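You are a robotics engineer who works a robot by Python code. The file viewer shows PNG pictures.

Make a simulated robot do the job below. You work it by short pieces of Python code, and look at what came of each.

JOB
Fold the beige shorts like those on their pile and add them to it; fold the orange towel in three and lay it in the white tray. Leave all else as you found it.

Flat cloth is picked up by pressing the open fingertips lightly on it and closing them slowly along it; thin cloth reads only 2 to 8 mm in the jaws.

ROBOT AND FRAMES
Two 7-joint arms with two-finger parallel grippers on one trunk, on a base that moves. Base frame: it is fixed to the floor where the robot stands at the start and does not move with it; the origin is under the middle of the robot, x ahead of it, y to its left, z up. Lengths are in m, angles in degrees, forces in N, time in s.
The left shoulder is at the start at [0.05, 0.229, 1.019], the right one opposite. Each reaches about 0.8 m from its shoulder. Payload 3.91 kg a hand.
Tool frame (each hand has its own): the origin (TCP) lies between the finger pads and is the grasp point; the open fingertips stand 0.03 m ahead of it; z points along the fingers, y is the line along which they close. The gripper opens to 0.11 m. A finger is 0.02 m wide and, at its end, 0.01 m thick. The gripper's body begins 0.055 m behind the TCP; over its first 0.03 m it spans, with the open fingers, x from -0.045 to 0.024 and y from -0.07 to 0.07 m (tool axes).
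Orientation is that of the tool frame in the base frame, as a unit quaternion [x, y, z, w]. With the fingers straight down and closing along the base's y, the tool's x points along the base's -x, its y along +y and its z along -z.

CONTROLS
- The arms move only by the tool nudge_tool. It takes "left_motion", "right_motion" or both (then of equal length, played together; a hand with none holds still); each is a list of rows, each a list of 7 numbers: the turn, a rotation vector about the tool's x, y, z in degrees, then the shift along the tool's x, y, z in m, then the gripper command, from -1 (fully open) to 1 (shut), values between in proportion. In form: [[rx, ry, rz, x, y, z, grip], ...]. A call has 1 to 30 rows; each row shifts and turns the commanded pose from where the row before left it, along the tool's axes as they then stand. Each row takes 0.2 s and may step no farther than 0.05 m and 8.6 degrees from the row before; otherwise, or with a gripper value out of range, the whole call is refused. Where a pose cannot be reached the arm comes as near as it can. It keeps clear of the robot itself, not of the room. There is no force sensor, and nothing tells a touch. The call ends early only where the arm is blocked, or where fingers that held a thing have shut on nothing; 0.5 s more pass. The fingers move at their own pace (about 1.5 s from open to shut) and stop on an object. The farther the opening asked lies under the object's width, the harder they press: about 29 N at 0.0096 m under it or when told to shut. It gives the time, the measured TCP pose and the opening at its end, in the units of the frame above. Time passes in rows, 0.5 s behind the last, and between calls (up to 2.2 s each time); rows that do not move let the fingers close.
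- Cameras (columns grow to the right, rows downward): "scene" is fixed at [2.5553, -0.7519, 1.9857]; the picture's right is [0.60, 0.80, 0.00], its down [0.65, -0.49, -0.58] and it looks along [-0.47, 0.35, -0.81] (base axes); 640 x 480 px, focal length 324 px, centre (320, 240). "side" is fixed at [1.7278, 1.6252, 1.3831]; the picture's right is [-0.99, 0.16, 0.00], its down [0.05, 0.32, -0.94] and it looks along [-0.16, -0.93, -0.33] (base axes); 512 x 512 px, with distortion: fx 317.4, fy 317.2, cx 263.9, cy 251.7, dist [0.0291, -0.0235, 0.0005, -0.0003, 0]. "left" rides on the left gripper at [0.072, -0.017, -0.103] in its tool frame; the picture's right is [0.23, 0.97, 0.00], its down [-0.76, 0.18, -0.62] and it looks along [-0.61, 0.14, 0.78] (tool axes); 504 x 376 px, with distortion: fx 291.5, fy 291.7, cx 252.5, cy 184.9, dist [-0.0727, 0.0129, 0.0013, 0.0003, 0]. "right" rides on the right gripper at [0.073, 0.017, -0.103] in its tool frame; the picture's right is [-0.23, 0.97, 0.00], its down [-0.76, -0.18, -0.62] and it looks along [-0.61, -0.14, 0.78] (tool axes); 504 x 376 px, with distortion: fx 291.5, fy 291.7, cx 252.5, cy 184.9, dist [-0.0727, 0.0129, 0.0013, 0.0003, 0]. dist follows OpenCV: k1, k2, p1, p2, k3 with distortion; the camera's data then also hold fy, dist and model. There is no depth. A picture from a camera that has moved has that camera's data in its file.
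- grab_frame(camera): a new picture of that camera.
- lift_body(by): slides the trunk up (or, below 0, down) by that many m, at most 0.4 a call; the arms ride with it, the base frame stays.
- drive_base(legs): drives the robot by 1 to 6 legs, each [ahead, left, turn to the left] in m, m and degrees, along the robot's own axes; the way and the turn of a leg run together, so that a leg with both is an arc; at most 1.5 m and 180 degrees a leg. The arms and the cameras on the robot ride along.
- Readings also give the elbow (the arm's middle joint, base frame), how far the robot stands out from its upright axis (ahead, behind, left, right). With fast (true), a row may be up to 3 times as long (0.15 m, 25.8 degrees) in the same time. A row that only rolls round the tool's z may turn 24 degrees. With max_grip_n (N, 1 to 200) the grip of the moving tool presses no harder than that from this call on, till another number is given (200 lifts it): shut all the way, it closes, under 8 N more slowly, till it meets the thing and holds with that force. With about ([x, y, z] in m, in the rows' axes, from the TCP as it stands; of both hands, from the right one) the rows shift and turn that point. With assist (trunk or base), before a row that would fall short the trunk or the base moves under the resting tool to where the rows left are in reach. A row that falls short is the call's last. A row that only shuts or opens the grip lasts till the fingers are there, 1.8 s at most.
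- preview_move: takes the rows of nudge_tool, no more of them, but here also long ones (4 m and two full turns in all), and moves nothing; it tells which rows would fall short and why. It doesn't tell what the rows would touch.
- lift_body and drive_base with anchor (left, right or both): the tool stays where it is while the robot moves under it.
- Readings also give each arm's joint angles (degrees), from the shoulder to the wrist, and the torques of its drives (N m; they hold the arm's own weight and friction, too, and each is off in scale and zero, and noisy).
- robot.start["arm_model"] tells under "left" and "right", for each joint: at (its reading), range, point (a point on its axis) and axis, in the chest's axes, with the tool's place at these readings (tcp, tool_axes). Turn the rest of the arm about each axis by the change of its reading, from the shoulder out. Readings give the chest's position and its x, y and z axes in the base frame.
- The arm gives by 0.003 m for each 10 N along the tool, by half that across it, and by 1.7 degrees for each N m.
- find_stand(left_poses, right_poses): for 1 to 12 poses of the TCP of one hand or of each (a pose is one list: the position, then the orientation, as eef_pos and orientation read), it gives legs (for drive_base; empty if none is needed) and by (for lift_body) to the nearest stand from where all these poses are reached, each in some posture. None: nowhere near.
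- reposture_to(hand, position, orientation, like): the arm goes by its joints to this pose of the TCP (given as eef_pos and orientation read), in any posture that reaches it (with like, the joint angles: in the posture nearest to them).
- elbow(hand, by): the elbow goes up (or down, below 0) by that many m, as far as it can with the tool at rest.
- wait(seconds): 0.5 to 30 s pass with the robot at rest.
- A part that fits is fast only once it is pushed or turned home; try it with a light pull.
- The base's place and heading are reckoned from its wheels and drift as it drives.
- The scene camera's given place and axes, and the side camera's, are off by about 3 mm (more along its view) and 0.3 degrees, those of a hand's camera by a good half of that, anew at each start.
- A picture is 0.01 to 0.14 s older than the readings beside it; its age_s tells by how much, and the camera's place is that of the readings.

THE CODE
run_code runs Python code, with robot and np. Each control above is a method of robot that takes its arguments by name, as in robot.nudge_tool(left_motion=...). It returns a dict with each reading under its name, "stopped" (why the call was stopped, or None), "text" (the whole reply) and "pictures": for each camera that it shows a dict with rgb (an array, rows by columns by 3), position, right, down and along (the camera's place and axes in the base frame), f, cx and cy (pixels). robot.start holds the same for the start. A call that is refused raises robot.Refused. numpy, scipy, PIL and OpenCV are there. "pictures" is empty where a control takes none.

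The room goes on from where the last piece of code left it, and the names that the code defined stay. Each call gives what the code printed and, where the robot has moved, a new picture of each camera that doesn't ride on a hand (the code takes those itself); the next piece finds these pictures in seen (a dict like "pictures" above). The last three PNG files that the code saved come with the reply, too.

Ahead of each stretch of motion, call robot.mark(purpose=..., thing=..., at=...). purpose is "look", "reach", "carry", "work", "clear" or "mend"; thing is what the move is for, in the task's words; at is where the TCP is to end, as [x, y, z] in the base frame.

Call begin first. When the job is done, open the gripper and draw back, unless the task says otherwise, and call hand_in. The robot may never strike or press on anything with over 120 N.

Request:
begin()

```text
The code runs in /workdir/runs/start0.
time: 0.0
left_eef_pos: [0.4126, 0.1883, 0.9914]
left_orientation: [-0.002, 1.0, -0.002, -0.001]
left_gripper_width: 0.11
left_joint angles: [120.8, 45.7, -98.5, 105.8, 114.5, -97.4, 60.4]
left_joint torques: [10.59, -2.77, 6.13, -1.93, 0.06, -0.13, -0.02]
left_elbow: [0.2499, 0.4371, 1.134]
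right_eef_pos: [0.3815, -0.1728, 0.952]
right_orientation: [0.005, 1.0, 0.001, 0.002]
right_gripper_width: 0.11
right_joint angles: [108.0, 47.6, -87.1, 116.0, -72.0, 98.9, -109.4]
right_joint torques: [10.63, -0.51, 5.1, -0.88, 0.14, -0.1, 0.0]
right_elbow: [0.2632, -0.4439, 1.0892]
trunk travel left (down, up): [-0.239, 0.264]
robot x, y, heading: [0.0002, -0.0015, 0.2]
stands out: [0.46, 0.3, 0.5, 0.5]
chest position: [-0.0001, 0.0, 1.0187]
chest axes: [[1.0, 0.0, 0.0], [0.0, 1.0, 0.0], [0.0, 0.0, 1.0]]
at 0 s; pictures: scene, side
```

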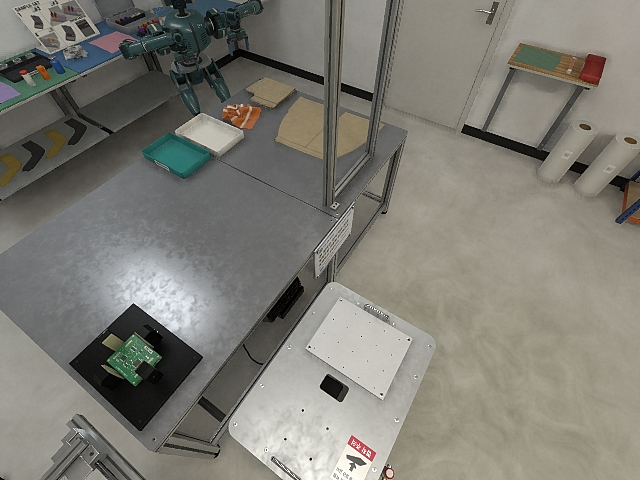

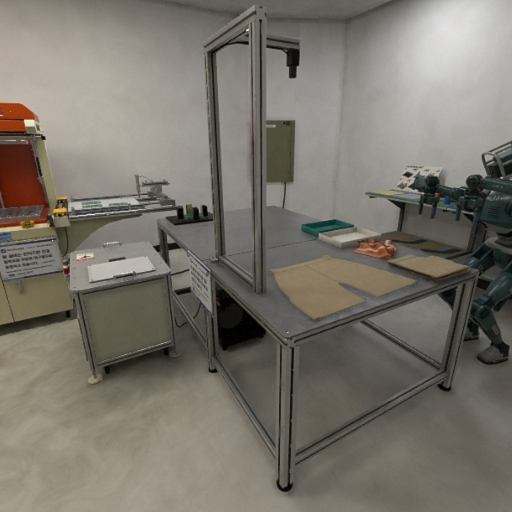

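```python
from PIL import Image
import cv2, json
print(robot.start.keys())
for k,v in robot.start.items():
    if k not in('pictures','text'): print(k,v)
P={}
for c in ['scene','side','left','right']:
    r=robot.grab_frame(camera=c)
    p=r['pictures'][c]; P[c]=p
    print(c,{k:v for k,v in p.items() if k!='rgb'})
def crop(p,box,s,fn):
    im=Image.fromarray(p['rgb'] if isinstance(p,dict) else p).crop(box); im=im.resize((int(im.width*s),int(im.height*s)),Image.BICUBIC); im.save(fn)
crop(P['scene'],(130,40,420,220),4,'a.png')
crop(P['side'],(250,200,490,350),5,'b.png')
Image.fromarray(np.hstack([P['left']['rgb'],P['right']['rgb']])).save('c.png')
```

```text
dict_keys(['stopped', 'text', 'time', 'left_eef_pos', 'left_orientation', 'left_gripper_width', 'left_joint angles', 'left_joint torques', 'left_elbow', 'right_eef_pos', 'right_orientation', 'right_gripper_width', 'right_joint angles', 'right_joint torques', 'right_elbow', 'trunk travel left (down, up)', 'robot x, y, heading', 'stands out', 'chest position', 'chest axes', 'pictures', 'arm_model'])
stopped None
time 0.0
left_eef_pos [0.4126, 0.1883, 0.9914]
left_orientation [-0.002, 1.0, -0.002, -0.001]
left_gripper_width 0.11
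left_joint angles [120.8, 45.7, -98.5, 105.8, 114.5, -97.4, 60.4]
left_joint torques [10.59, -2.77, 6.13, -1.93, 0.06, -0.13, -0.02]
left_elbow [0.2499, 0.4371, 1.134]
right_eef_pos [0.3815, -0.1728, 0.952]
right_orientation [0.005, 1.0, 0.001, 0.002]
right_gripper_width 0.11
right_joint angles [108.0, 47.6, -87.1, 116.0, -72.0, 98.9, -109.4]
right_joint torques [10.63, -0.51, 5.1, -0.88, 0.14, -0.1, 0.0]
right_elbow [0.2632, -0.4439, 1.0892]
trunk travel left (down, up) [-0.239, 0.264]
robot x, y, heading [0.0002, -0.0015, 0.2]
stands out [0.46, 0.3, 0.5, 0.5]
chest position [-0.0001, 0.0, 1.0187]
chest axes [[1.0, 0.0, 0.0], [0.0, 1.0, 0.0], [0.0, 0.0, 1.0]]
arm_model {'left': {'at': [120.78, 45.66, -98.45, 105.84, 114.51, -97.35, 60.37], 'range': [[-66.0, 170.0], [-23.0, 147.0], [-147.0, 147.0], [2.0, 144.0], [-164.0, 164.0], [-115.0, 115.0], [-172.0, 172.0]], 'point': [[0.05, 0.1646, 0.0], [0.05, 0.229, 0.0], [0.1059, 0.2955, 0.0333], [0.2498, 0.4369, 0.1156], [0.3125, 0.3643, 0.1361], [0.4131, 0.1888, 0.1625], [0.4129, 0.1886, 0.1075]], 'axis': [[0.0, -1.0, 0.0], [-0.5117, 0.0, 0.8592], [-0.6005, -0.7151, -0.3576], [0.4158, 0.1027, -0.9036], [-0.4931, 0.8603, -0.1291], [-0.8678, -0.4969, 0.0033], [0.0023, 0.0027, 1.0]], 'slides': [False, False, False, False, False, False, False], 'tcp': [0.4126, 0.1883, -0.0275], 'tool_axes': [[-1.0, -0.0029, 0.0023], [-0.0029, 1.0, -0.0027], [-0.0023, -0.0027, -1.0]]}, 'right': {'at': [108.02, 47.59, -87.11, 115.98, -71.98, 98.87, -109.42], 'range': [[-66.0, 170.0], [-23.0, 147.0], [-147.0, 147.0], [2.0, 144.0], [-164.0, 164.0], [-115.0, 115.0], [-172.0, 172.0]], 'point': [[0.05, -0.1646, 0.0], [0.05, -0.229, 0.0], [0.1096, -0.2977, 0.0194], [0.2625, -0.4444, 0.0702], [0.3123, -0.3626, 0.0914], [0.3807, -0.1731, 0.1234], [0.3809, -0.1731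, 0.0684]], 'axis': [[0.0, -1.0, 0.0], [0.3094, 0.0, -0.9509], [0.6413, -0.7384, 0.2087], [-0.3444, -0.034, 0.9382], [0.3354, 0.9289, 0.1569], [-0.9404, 0.3401, -0.0031], [0.0038, 0.0014, -1.0]], 'slides': [False, False, False, False, False, False, False], 'tcp': [0.3814, -0.1729, -0.0666], 'tool_axes': [[-1.0, 0.0081, -0.0038], [0.008, 1.0, 0.0015], [0.0038, 0.0014, -1.0]]}}
scene {'position': array([ 2.5553, -0.7519,  1.9857]), 'right': array([0.6009, 0.7994, 0.    ]), 'down': array([ 0.6485, -0.4875, -0.5847]), 'along': array([-0.4674,  0.3513, -0.8113]), 'f': 323.5, 'cx': 320.0, 'cy': 240.0, 'age_s': 0.053}
side {'position': array([1.7278, 1.6252, 1.3831]), 'right': array([-0.9864,  0.1646,  0.    ]), 'down': array([ 0.0542,  0.3248, -0.9442]), 'along': array([-0.1554, -0.9313, -0.3293]), 'f': 317.4, 'cx': 263.9, 'cy': 251.7, 'fy': 317.2, 'dist': array([ 0.0291, -0.0235,  0.0005, -0.0003,  0.    ]), 'model': 'radial', 'age_s': 0.031}
left {'position': array([0.3413, 0.1713, 1.0946]), 'right': array([-0.2313,  0.9729, -0.0016]), 'down': array([0.7625, 0.1823, 0.6208]), 'along': array([ 0.6042,  0.1424, -0.784 ]), 'f': 291.5, 'cx': 252.5, 'cy': 184.9, 'fy': 291.7, 'dist': array([-0.0727,  0.0129,  0.0013,  0.0003,  0.    ]), 'model': 'radial', 'age_s': 0.03}
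right {'position': array([ 0.3088, -0.1551,  1.0557]), 'right': array([0.2338, 0.9723, 0.0028]), 'down': array([ 0.7582, -0.1841,  0.6256]), 'along': array([ 0.6087, -0.1442, -0.7801]), 'f': 291.5, 'cx': 252.5, 'cy': 184.9, 'fy': 291.7, 'dist': array([-0.0727,  0.0129,  0.0013,  0.0003,  0.    ]), 'model': 'radial', 'age_s': 0.051}
at 0 s; pictures: a.png, b.png, c.png
```

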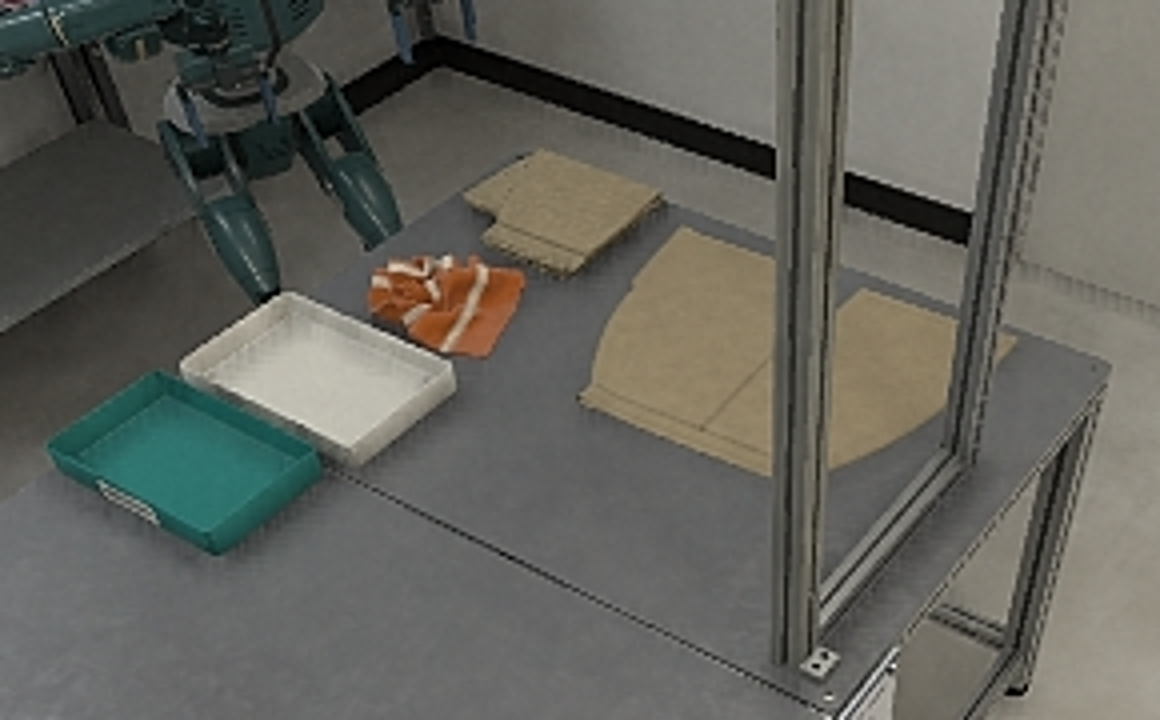

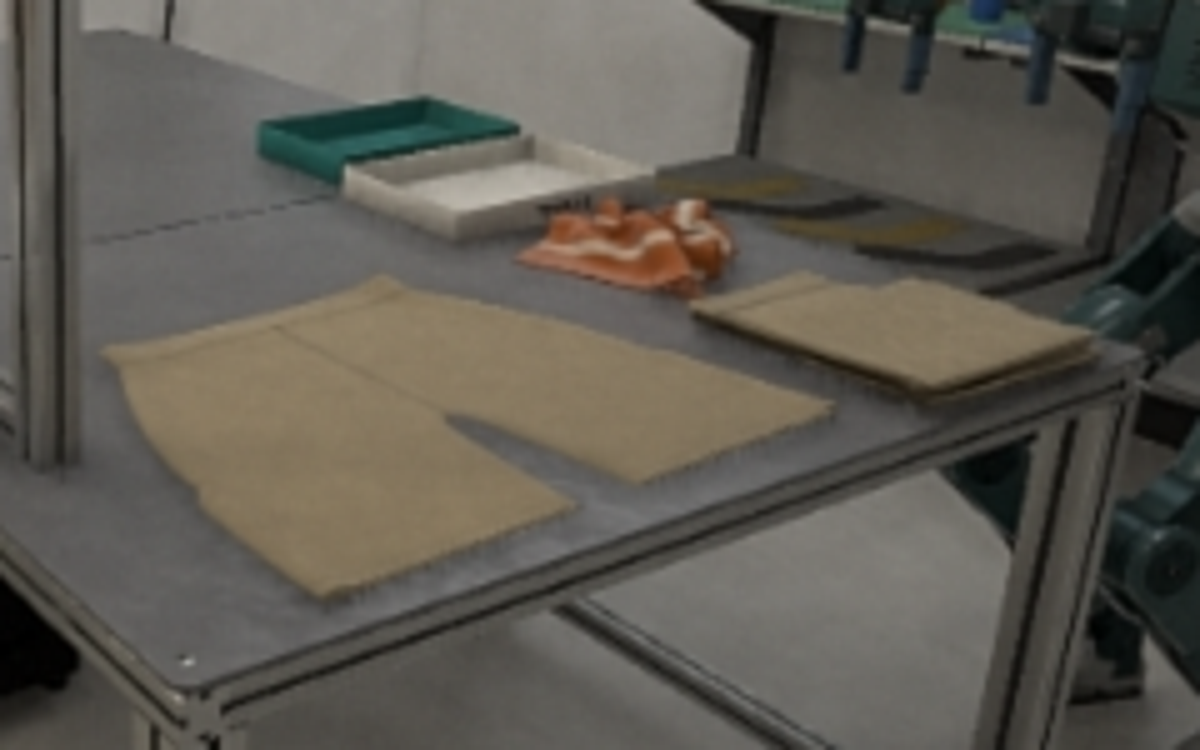

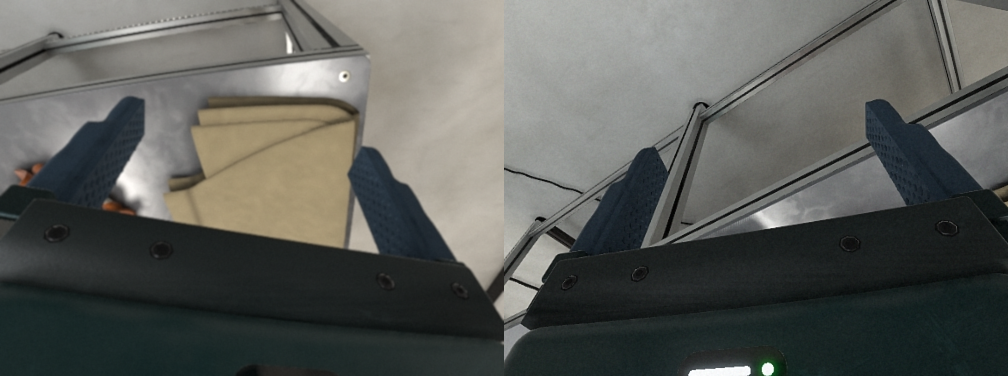

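```python
from scipy.spatial.transform import Rotation as Rot
def Kd(p):
    K=np.array([[p['f'],0,p['cx']],[0,p.get('fy',p['f']),p['cy']],[0,0,1.]]); d=np.array(p.get('dist',np.zeros(5)),float); return K,d
def Rc(p): return np.array([p['right'],p['down'],p['along']],float)
def ray(p,uv):
    K,d=Kd(p); n=cv2.undistortPoints(np.array([[uv]],float),K,d)[0,0]
    v=Rc(p).T@np.array([n[0],n[1],1]); return np.array(p['position'],float),v/np.linalg.norm(v)
def onz(p,uv,z):
    o,v=ray(p,uv); return o+v*(z-o[2])/v[2]
def proj(p,X):
    K,d=Kd(p); X=np.atleast_2d(np.array(X,float)); Xc=(X-p['position'])@Rc(p).T
    return cv2.projectPoints(Xc,np.zeros(3),np.zeros(3),K,d)[0][:,0]
def tri(obs):
    A=np.zeros((3,3));b=np.zeros(3);R=[]
    for p,uv in obs:
        o,v=ray(p,uv);M=np.eye(3)-np.outer(v,v);A+=M;b+=M@o;R.append((M,o))
    X=np.linalg.solve(A,b); return X,[round(float(np.linalg.norm(M@(X-o))),4) for M,o in R]
sa=lambda x,y:(130+x/4-0.5,40+y/4-0.5)
sb=lambda x,y:(250+x/5-0.5,200+y/5-0.5)
pairs={'waist near':((580,400),(385,277)),'hem near out':((683,228),(832,407)),'hem far in':((863,290),(577,507)),'hem far out':((1017,342),(320,597)),
'tablecorner far':((1110,362),(195,695)),'pile a':((662,195),(930,390)),'pile waist':((578,268),(695,305)),'towel c':((487,357),(517,259)),'tray c':((455,365),(457,212)),'tray c2':((352,447),(345,166)),'tray c3':((286,293),(652,170))}
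for k,(a,b) in pairs.items():
    X,e=tri([(P['scene'],sa(*a)),(P['side'],sb(*b))]); print(k,X.round(3),e)
def ortho(p,z,x0,x1,y0,y1,res=0.001,grid=0.05):
    # top view: up = +x, left = +y
    xs=np.arange(x1,x0,-res); ys=np.arange(y1,y0,-res)
    X,Y=np.meshgrid(xs,ys,indexing='ij'); pts=np.stack([X.ravel(),Y.ravel(),np.full(X.size,z)],1)
    Xc=(pts-p['position'])@Rc(p).T
    K,d=Kd(p); zc=np.maximum(Xc[:,2],1e-6); a=Xc[:,0]/zc; b=Xc[:,1]/zc; r2=a*a+b*b
    f=1+d[0]*r2+d[1]*r2*r2
    u=K[0,0]*(a*f+2*d[2]*a*b+d[3]*(r2+2*a*a))+K[0,2]; v=K[1,1]*(b*f+d[2]*(r2+2*b*b)+2*d[3]*a*b)+K[1,2]
    bad=(Xc[:,2]<0.01)|(r2>2.0); u[bad]=-10
    im=cv2.remap(p['rgb'],u.reshape(X.shape).astype(np.float32),v.reshape(X.shape).astype(np.float32),cv2.INTER_CUBIC)
    im=np.ascontiguousarray(im)
    if grid:
        ov=im.copy()
        for x in np.arange(np.ceil(x0/grid)*grid,x1,grid):
            r=int(round((x1-x)/res)); cv2.line(ov,(0,r),(im.shape[1],r),(0,255,255),1); cv2.putText(im,'%.2f'%x,(2,r-2),0,0.4,(255,255,0),1); cv2.putText(ov,'%.2f'%x,(2,r-2),0,0.4,(255,255,0),1)
        for y in np.arange(np.ceil(y0/grid)*grid,y1,grid):
            c=int(round((y1-y)/res)); cv2.line(ov,(c,0),(c,im.shape[0]),(0,255,255),1); cv2.putText(im,'%.2f'%y,(c+2,12),0,0.4,(255,255,0),1); cv2.putText(ov,'%.2f'%y,(c+2,12),0,0.4,(255,255,0),1)
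        im=cv2.addWeighted(im,0.78,ov,0.22,0)
    return im
def save(im,fn): Image.fromarray(im).save(fn)
```

```text
waist near [1.096 0.003 0.768] [0.0015, 0.0015]
hem near out [0.802 0.397 0.763] [0.0003, 0.0003]
hem far in [1.121 0.533 0.757] [0.0004, 0.0004]
hem far out [1.376 0.636 0.758] [0.0002, 0.0002]
tablecorner far [1.493 0.727 0.748] [0.0006, 0.0006]
pile a [0.717 0.412 0.78 ] [0.001, 0.001]
pile waist [0.818 0.177 0.781] [0.0023, 0.0023]
towel c [ 0.912 -0.051  0.761] [0.0012, 0.0012]
tray c [ 0.959 -0.123  0.802] [0.0013, 0.0013]
tray c2 [ 1.033 -0.33   0.803] [0.0022, 0.0022]
tray c3 [ 0.639 -0.246  0.805] [0.0003, 0.0003]
at 0 s; pictures: none, as the robot has not moved
```

```python
save(ortho(P['scene'],0.76,0.4,1.55,-0.6,0.8,0.0012,0.1),'a.png')
save(ortho(P['side'],0.76,0.4,1.55,-0.6,0.8,0.0012,0.1),'b.png')
save(ortho(P['left'],0.775,0.4,0.9,0.0,0.5,0.0006,0.05),'c.png')
```

```text
at 0 s; pictures: a.png, b.png, c.png
```

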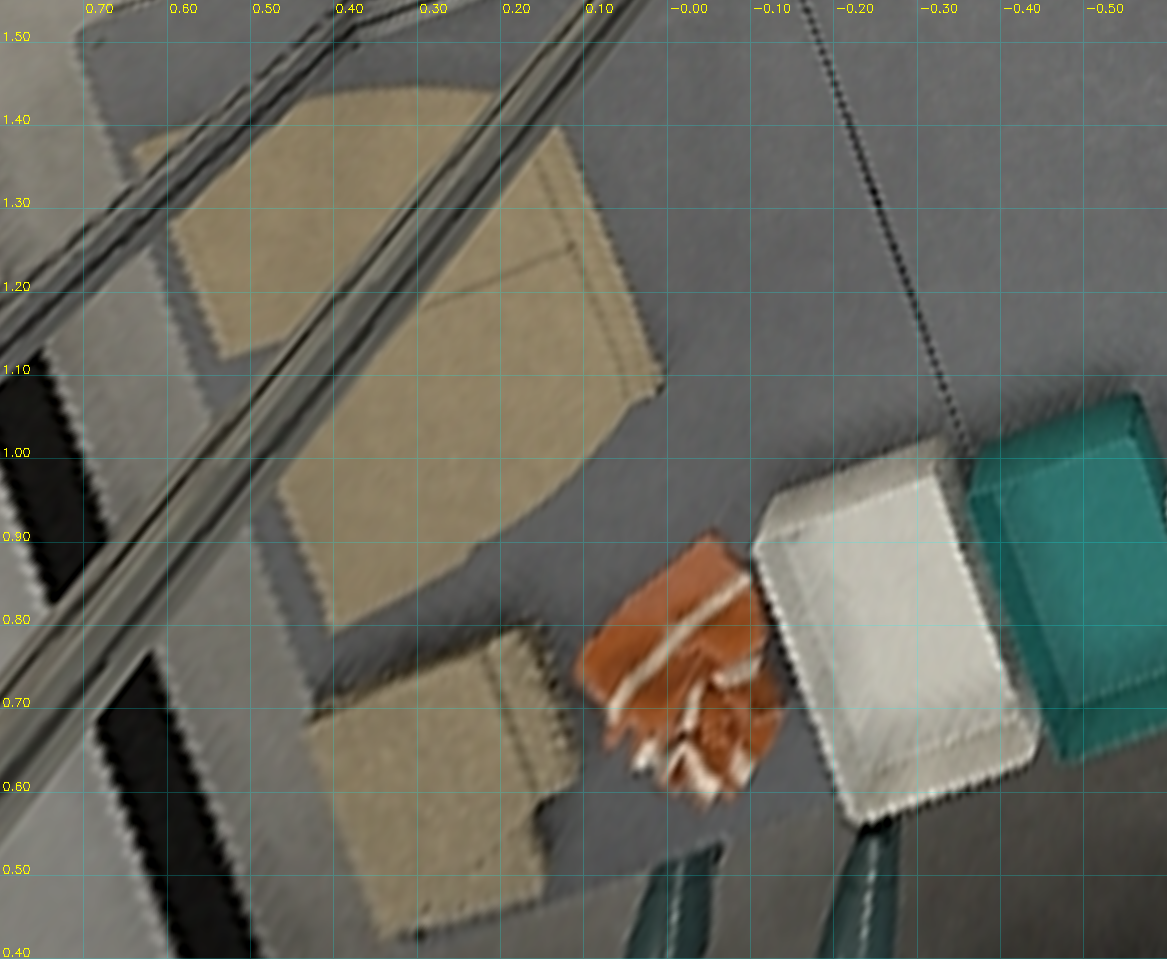

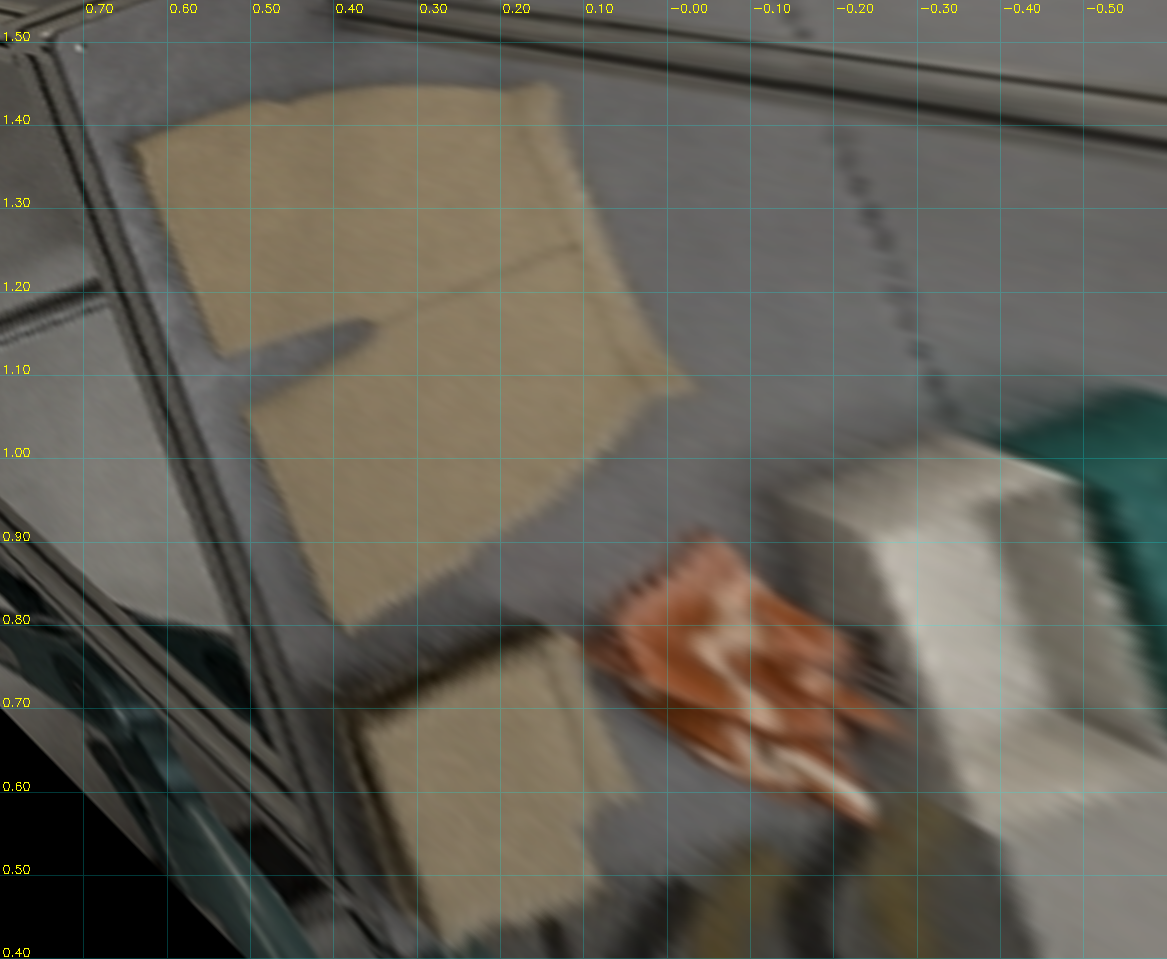

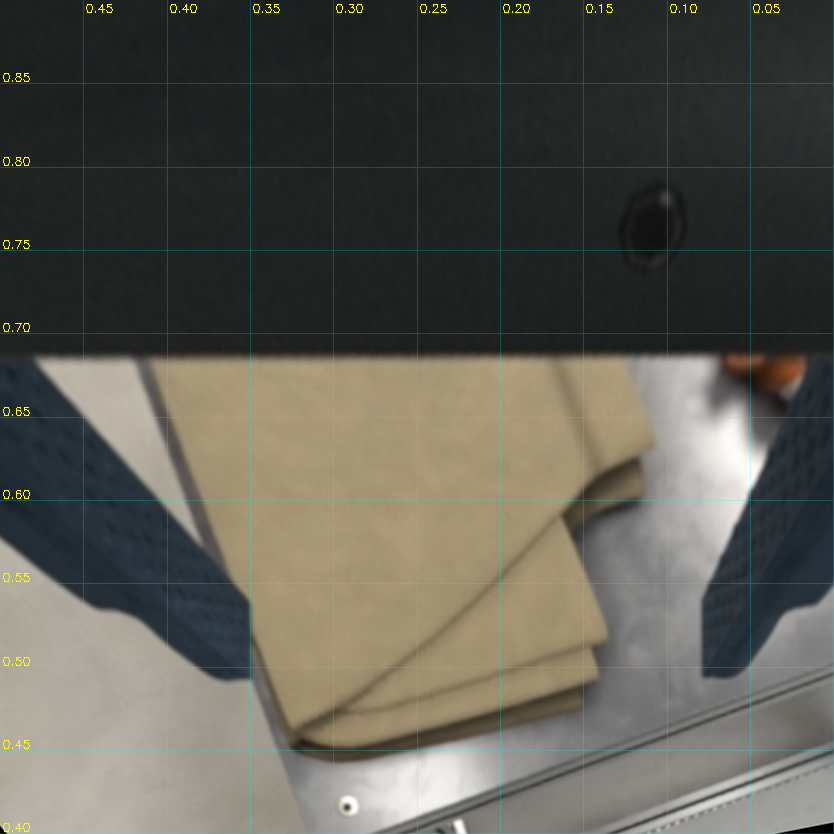

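```python
save(ortho(P['scene'],0.0,-1.2,2.2,-1.0,2.4,0.0035,0.2),'a.png')
crop(P['side'],(380,120,512,400),4,'b.png')
crop(P['left'],(130,60,400,260),4,'c.png')
for uv in [(240,57),(385,108),(463,135),(540,158),(235,57),(170,95)]:
    print(uv,onz(P['scene'],uv,0).round(3))
```

```text
(240, 57) [-1.506  1.022  0.   ]
(385, 108) [0.436 1.713 0.   ]
(463, 135) [1.238 2.005 0.   ]
(540, 158) [1.887 2.298 0.   ]
(235, 57) [-1.544  0.971  0.   ]
(170, 95) [-1.193 -0.032  0.   ]
at 0 s; pictures: a.png, b.png, c.png
```

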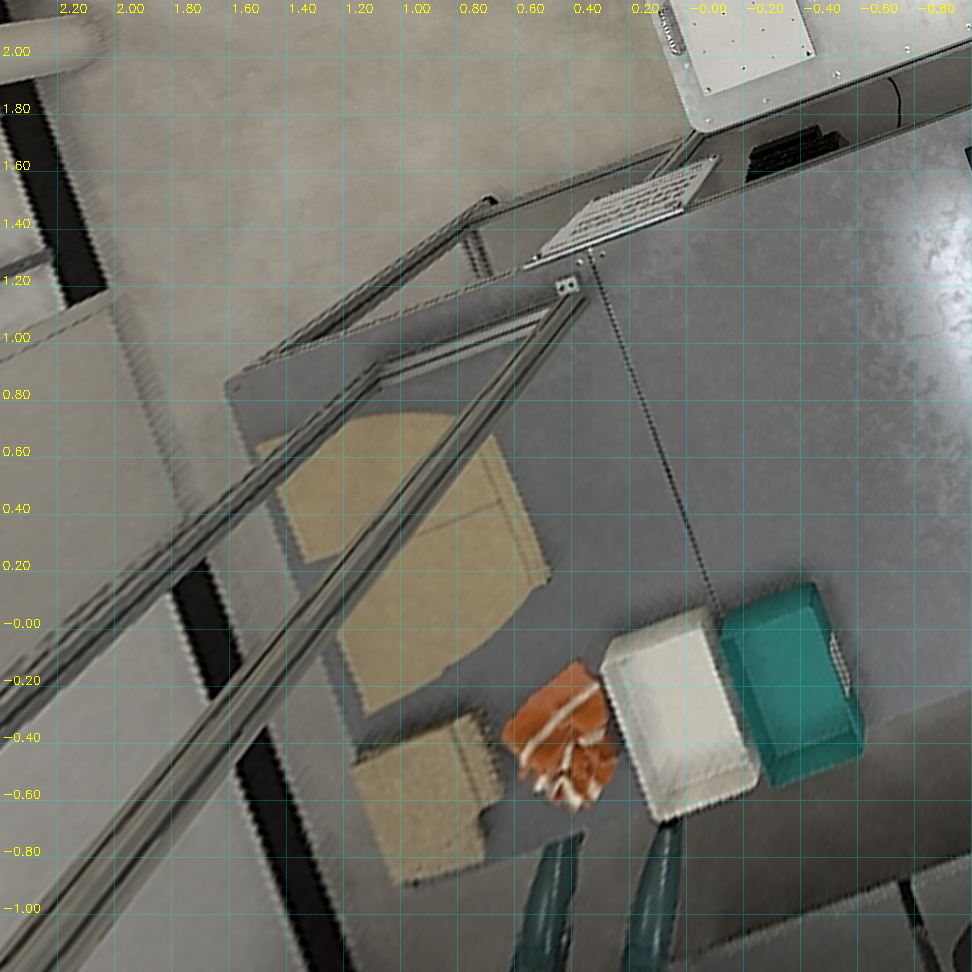

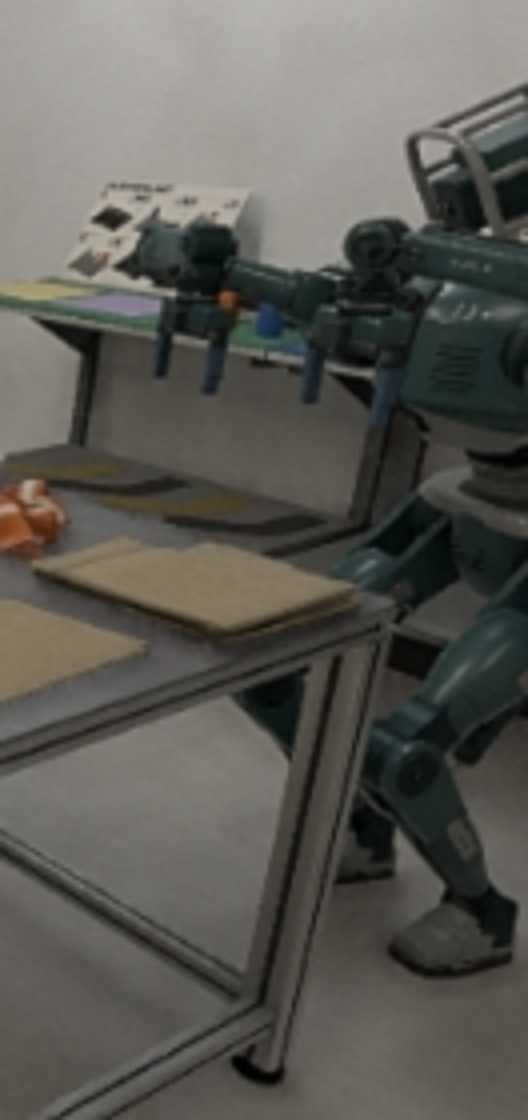

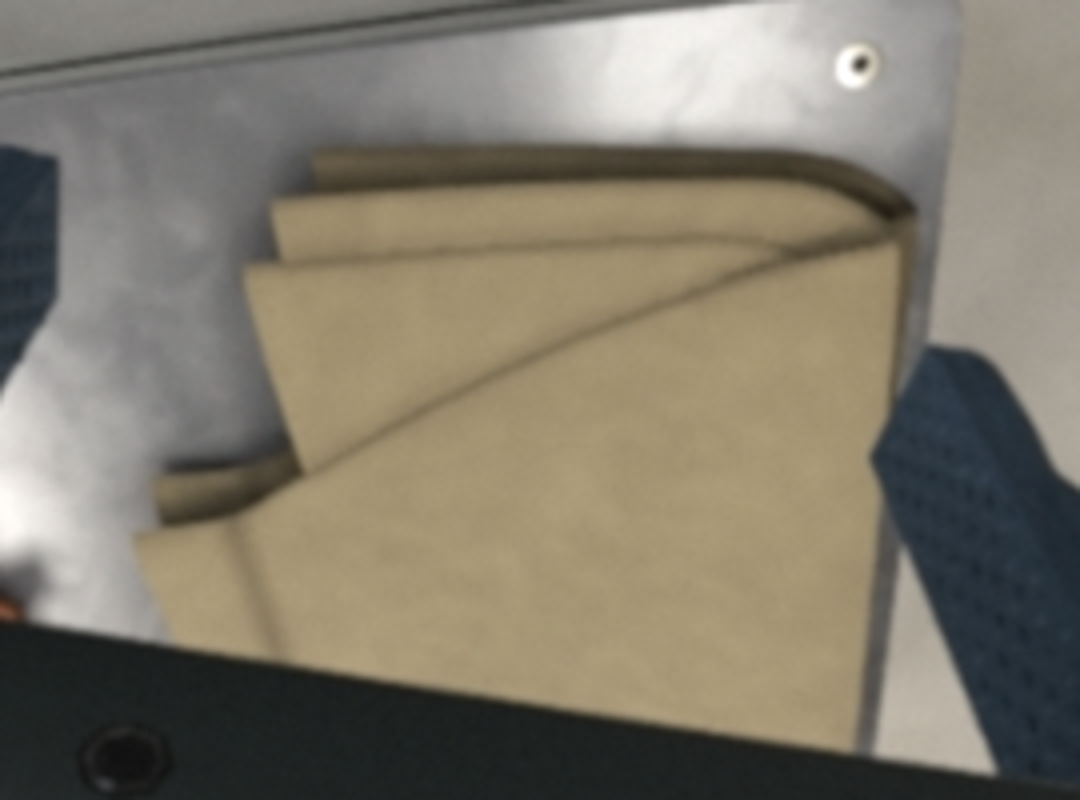

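```python
def grab(c,n=1):
    ps=[robot.grab_frame(camera=c)['pictures'][c] for i in range(n)]
    p=dict(ps[-1]); p['rgb']=np.clip(np.mean([q['rgb'].astype(float) for q in ps],0)+.5,0,255).astype(np.uint8); return p
P0={c:grab(c,6) for c in ['scene','side','left','right']}
print(np.abs(P0['scene']['rgb'].astype(float)-P['scene']['rgb']).mean())
TH=np.radians(20.4)
RT=np.array([[np.cos(TH),-np.sin(TH),0],[np.sin(TH),np.cos(TH),0],[0,0,1]])
def T2B(p): return np.array(p,float)@RT.T
def B2T(p): return np.array(p,float)@RT
def camT(p):
    q=dict(p)
    for k in ['position','right','down','along']: q[k]=B2T(p[k])
    return q
save(ortho(camT(P0['scene']),0.758,0.4,1.7,-1.0,0.25,0.0012,0.1),'a.png')
save(ortho(camT(P0['side']),0.758,0.4,1.7,-1.0,0.25,0.0012,0.1),'b.png')
crop(P0['scene'],(110,0,280,130),6,'c.png')
```

```text
0.9964822048611112
at 0 s; pictures: a.png, b.png, c.png
```

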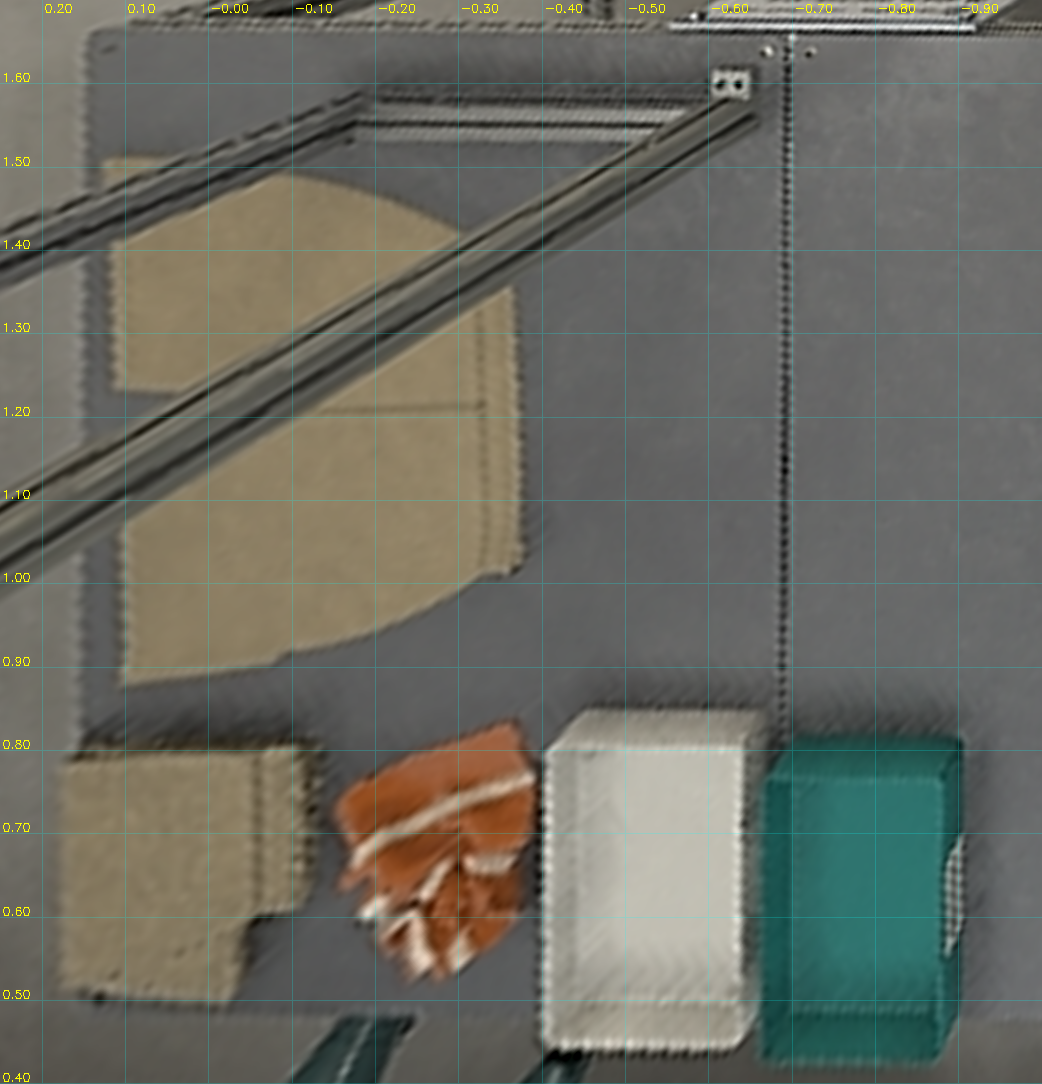

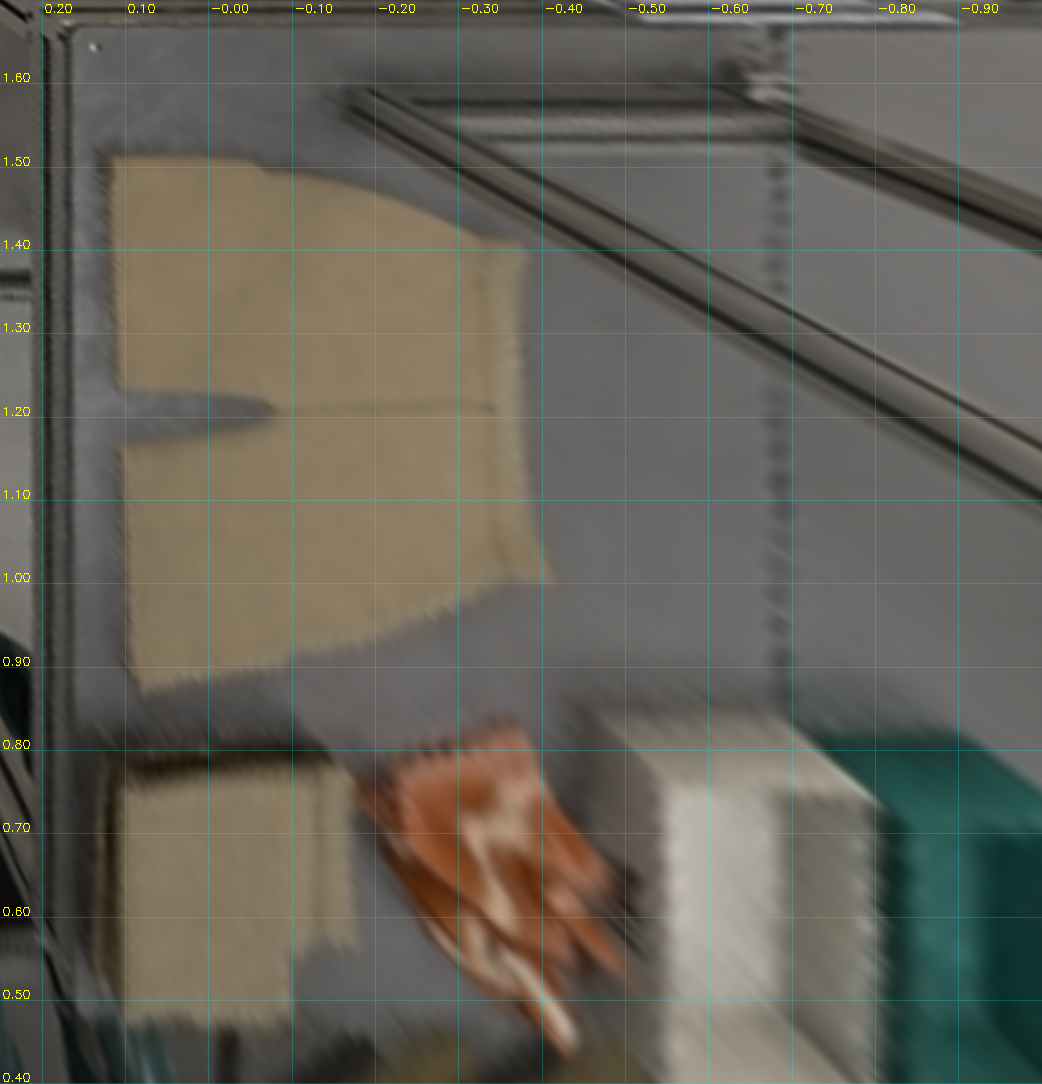

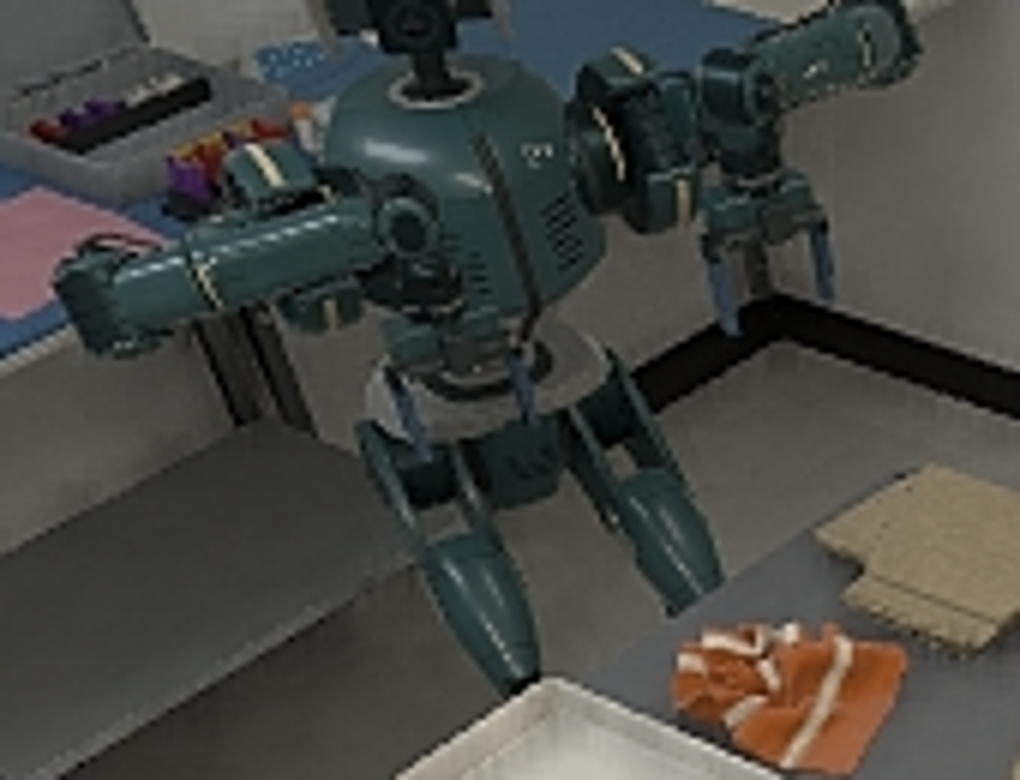

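```python
from scipy.optimize import least_squares
AM=robot.start['arm_model']
def rodr(a,t):
    K=np.array([[0,-a[2],a[1]],[a[2],0,-a[0]],[-a[1],a[0],0]]); return np.eye(3)+np.sin(t)*K+(1-np.cos(t))*K@K
AMn={h:dict(at=np.array(m['at']),pt=np.array(m['point']),ax=np.array(m['axis'])/np.linalg.norm(m['axis'],axis=1)[:,None],tcp=np.array(m['tcp']),Rt=Rot.from_matrix(np.array(m['tool_axes']).T).as_matrix(),rng=np.array(m['range'])) for h,m in AM.items()}
def fk(h,q):
    m=AMn[h]; R=np.eye(3); t=np.zeros(3); pts=[];axs=[]
    for i in range(7):
        pts.append(R@m['pt'][i]+t); axs.append(R@m['ax'][i])
        Ri=rodr(m['ax'][i],np.radians(q[i]-m['at'][i])); ti=m['pt'][i]-Ri@m['pt'][i]
        t=R@ti+t; R=R@Ri
    return R@m['tcp']+t,R@m['Rt'],np.array(pts),np.array(axs)
for h in ['left','right']:
    best=max((np.linalg.norm(fk(h,[90,45,-90,e,0,0,0])[2][5]-AMn[h]['pt'][1]),e) for e in range(2,60))
    print(h,best,[(e,round(np.linalg.norm(fk(h,[90,45,-90,e,0,0,0])[2][5]-AMn[h]['pt'][1]),3)) for e in (2,10,20,30,45,60,90,120,144)])
Rz=lambda a:Rot.from_euler('z',a,degrees=True).as_matrix()
R0=np.array([[-1.,0,0],[0,1,0],[0,0,-1]])
def ori(yaw,tilt=0,tdir=None):
    # yaw: heading of the tool's -x; tilt: fingers lean toward heading tdir
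    if tdir is None: tdir=yaw
    ax=Rz(tdir)@np.array([0,-1.,0])
    return rodr(ax,np.radians(tilt))@Rz(yaw)@R0
def poseB(pT,RTt): return list(T2B(pT))+list(Rot.from_matrix(RT@RTt).as_quat())
def fs(L=None,Rr=None):
    kw={}
    if L: kw['left_poses']=[poseB(*a) for a in L]
    if Rr: kw['right_poses']=[poseB(*a) for a in Rr]
    r=robot.find_stand(**kw); print(r['text'][:500])
    if r.get('legs') is not None:
        x,y,a=0,0,0.2
        for l in r['legs']:
            d=Rz(a)@np.array([l[0],l[1],0]); x+=d[0];y+=d[1];a+=l[2]
        print('-> T',B2T([x,y,0]).round(3),a-20.4)
    return r
r=fs(Rr=[((1.39,-0.35,0.79),ori(-90))])
r=fs(Rr=[((1.39,-0.35,0.79),ori(-90,30))])
r=fs(Rr=[((1.03,-0.35,0.79),ori(-90,30))])
r=fs(Rr=[((1.03,-0.35,0.79),ori(0,0))])
r=fs(Rr=[((1.39,-0.35,0.79),ori(-90,30)),((1.03,-0.35,0.79),ori(-90,30))],L=[((1.49,0.09,0.79),ori(-90)),((0.9,0.08,0.79),ori(-90))])
```

```text
left (np.float64(0.6113413330612327), 7) [(2, np.float64(0.611)), (10, np.float64(0.611)), (20, np.float64(0.608)), (30, np.float64(0.6)), (45, np.float64(0.579)), (60, np.float64(0.548)), (90, np.float64(0.46)), (120, np.float64(0.34)), (144, np.float64(0.227))]
right (np.float64(0.6112847127656275), 8) [(2, np.float64(0.611)), (10, np.float64(0.611)), (20, np.float64(0.608)), (30, np.float64(0.6)), (45, np.float64(0.579)), (60, np.float64(0.548)), (90, np.float64(0.46)), (120, np.float64(0.34)), (144, np.float64(0.227))]
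legs: None
by: None
legs: [[1.05, 0.9, 0.0], [0.0, 0.0, 15.0]]
by: 0.0
-> T [1.296 0.482 0.   ] -5.199999999999999
legs: [[0.675, 0.75, 0.0], [0.0, 0.0, 15.0]]
by: 0.0
-> T [0.892 0.471 0.   ] -5.199999999999999
legs: None
by: None
legs: None
by: None
at 0 s; pictures: scene, side
```

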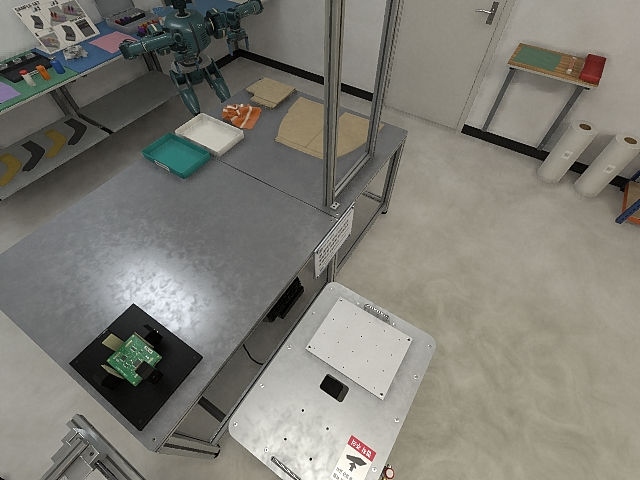

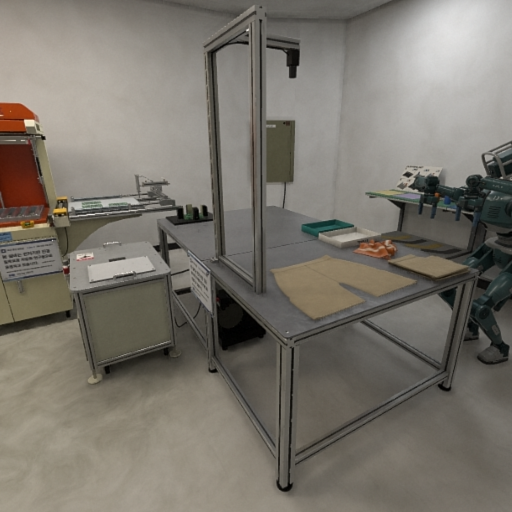

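```python
for u in [0.7,0.75,0.8,0.85,0.9,0.95]:
    print('u',u); r=fs(L=[((u,-0.1,0.79),ori(0))],Rr=[((u,-0.56,0.79),ori(0))])
for v in [0.0,-0.1,-0.15,-0.2,-0.25,-0.3]:
    print('v',v); r=fs(L=[((1.3,v,0.79),ori(-90))],Rr=[((0.85,v,0.79),ori(-90))])
```

```text
u 0.7
legs: [[0.225, -0.15, 0.0], [0.0, 0.0, 15.0]]
by: 0.0
-> T [ 0.159 -0.218  0.   ] -5.199999999999999
u 0.75
legs: [[0.225, -0.15, 0.0], [0.0, 0.0, 15.0]]
by: 0.0
-> T [ 0.159 -0.218  0.   ] -5.199999999999999
u 0.8
legs: None
by: None
u 0.85
legs: None
by: None
u 0.9
legs: None
by: None
u 0.95
legs: None
by: None
v 0.0
legs: [[0.675, 0.75, 0.0], [0.0, 0.0, -60.0]]
by: 0.0
-> T [0.892 0.471 0.   ] -80.19999999999999
v -0.1
legs: [[0.825, 0.825, 0.0], [0.0, 0.0, -60.0]]
by: 0.0
-> T [1.059 0.489 0.   ] -80.19999999999999
v -0.15
legs: None
by: None
v -0.2
legs: None
by: None
v -0.25
legs: None
by: None
v -0.3
legs: None
by: None
at 0 s; pictures: scene, side
```

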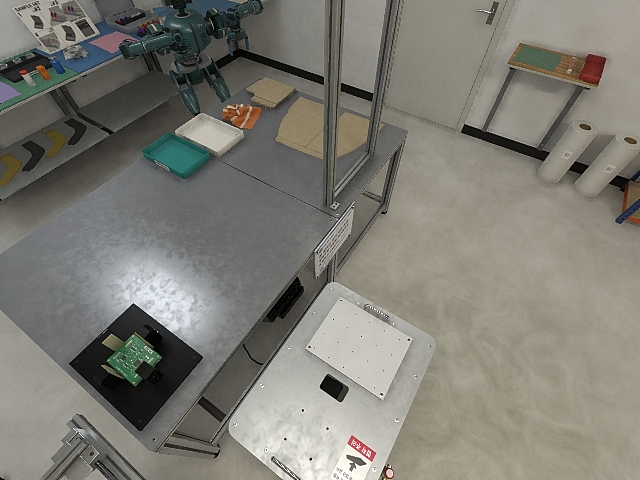

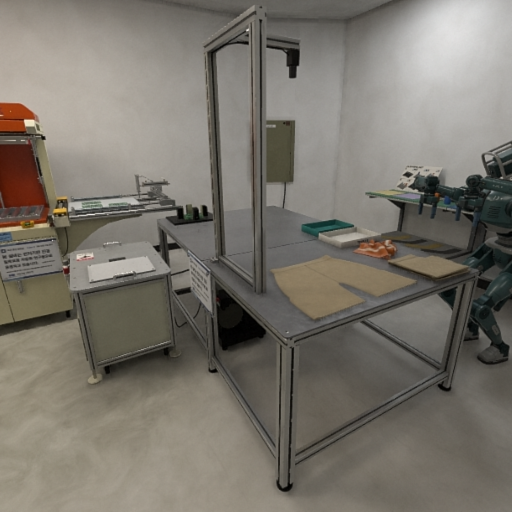

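```python
def ony(p,uv,y):
    o,v=ray(p,uv); return o+v*(y-o[1])/v[1]
s=lambda x,y:(380+x/4-.5,120+y/4-.5)
for n,uv in dict(knee=(410,770),kneefront=(362,760),toe=(388,945),heel=(515,965),thigh=(440,680),hipdisc=(418,495),chest=(398,370),rknee=(235,690)).items():
    print(n,[ony(P0['side'],s(*uv),y).round(3) for y in ((0.1,0.15,0.2) if n not in('hipdisc','chest','rknee') else ((0,0.05) if n!='rknee' else (-0.15,-0.2)))])
print('toe floor',onz(P0['side'],s(388,960),0),onz(P0['side'],s(430,978),0),onz(P0['side'],s(515,965),0),onz(P0['side'],s(395,878),0))
# table leg feet
for uv in [(285,490),(445,390),(213,372)]: print(B2T(onz(P0['side'],uv,0)).round(3))
pT=camT(P0['side'])
for uv in [(370,415),(370,425)]: print('lower bar',ony(pT,uv,0.14).round(3))
for uv in [(370,313),(370,322)]: print('top bar',ony(pT,uv,0.155).round(3))
crop(P0['side'],(400,200,512,400),5,'a.png')
```

```text
knee [array([0.083, 0.1  , 0.363]), array([0.137, 0.15 , 0.396]), array([0.191, 0.2  , 0.43 ])]
kneefront [array([0.174, 0.1  , 0.389]), array([0.225, 0.15 , 0.421]), array([0.276, 0.2  , 0.454])]
toe [array([0.04 , 0.1  , 0.029]), array([0.095, 0.15 , 0.073]), array([0.151, 0.2  , 0.118])]
heel [array([-0.225,  0.1  , -0.045]), array([-0.161,  0.15 ,  0.002]), array([-0.097,  0.2  ,  0.049])]
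thigh [array([0.07 , 0.1  , 0.518]), array([0.125, 0.15 , 0.546]), array([0.179, 0.2  , 0.575])]
hipdisc [array([ 0.085, -0.   ,  0.785]), array([0.136, 0.05 , 0.804])]
chest [array([0.17 , 0.   , 0.983]), array([0.218, 0.05 , 0.996])]
rknee [array([ 0.204, -0.15 ,  0.389]), array([ 0.162, -0.2  ,  0.361])]
toe floor [0.03452667 0.10199499 0.        ] [0.00236978 0.15331178 0.        ] [-0.16364717  0.14795028  0.        ] [-0.16101944 -0.10171938  0.        ]
[1.642 0.152 0.   ]
[0.516 0.145 0.   ]
[ 1.641 -0.674  0.   ]
lower bar [1.149 0.14  0.135]
lower bar [1.138 0.14  0.067]
top bar [1.254 0.155 0.728]
top bar [1.247 0.155 0.685]
at 0 s; pictures: a.png
```

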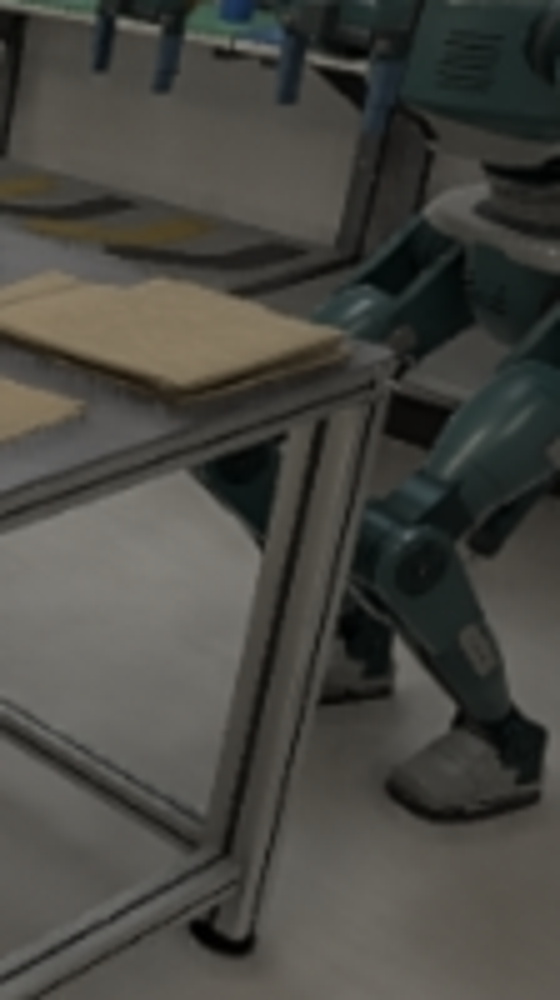

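```python
r=fs(Rr=[((1.385,-0.32,0.785),ori(-90,25))],L=[((1.48,0.085,0.788),ori(-90,10))])
r=fs(Rr=[((1.06,-0.32,0.80),ori(-90,25))],L=[((0.96,0.085,0.80),ori(-90,10))])
def ik(h,p,R,q0,w=0.002):
    m=AMn[h]; lo=m['rng'][:,0]+3; hi=m['rng'][:,1]-3; q0=np.clip(q0,lo+.1,hi-.1)
    def f(q):
        t,Rr,pts,_=fk(h,q); return np.r_[(t-p)*10,Rot.from_matrix(Rr@R.T).as_rotvec()*2,(q-q0)*w*0.0175*5]
    s=least_squares(f,q0,bounds=(lo,hi),max_nfev=60); t,Rr,pts,_=fk(h,s.x)
    return s.x,np.linalg.norm(t-p),np.degrees(np.linalg.norm(Rot.from_matrix(Rr@R.T).as_rotvec())),pts
def toChest(stand,pT,Rt,zc=1.0187):
    u,v,phi=stand; Rb=Rz(phi); return Rb.T@(np.array(pT,float)-[u,v,zc]),Rb.T@Rt
def state():
    r=robot.grab_frame(camera='left'); return r
r=state(); print(r['text'][:300], r.keys())
```

```text
legs: [[1.05, 0.9, 0.0], [0.0, 0.0, -15.0]]
by: 0.1
-> T [1.296 0.482 0.   ] -35.2
legs: None
by: None
taken dict_keys(['stopped', 'text', 'taken', 'pictures'])
at 0 s; pictures: scene, side
```

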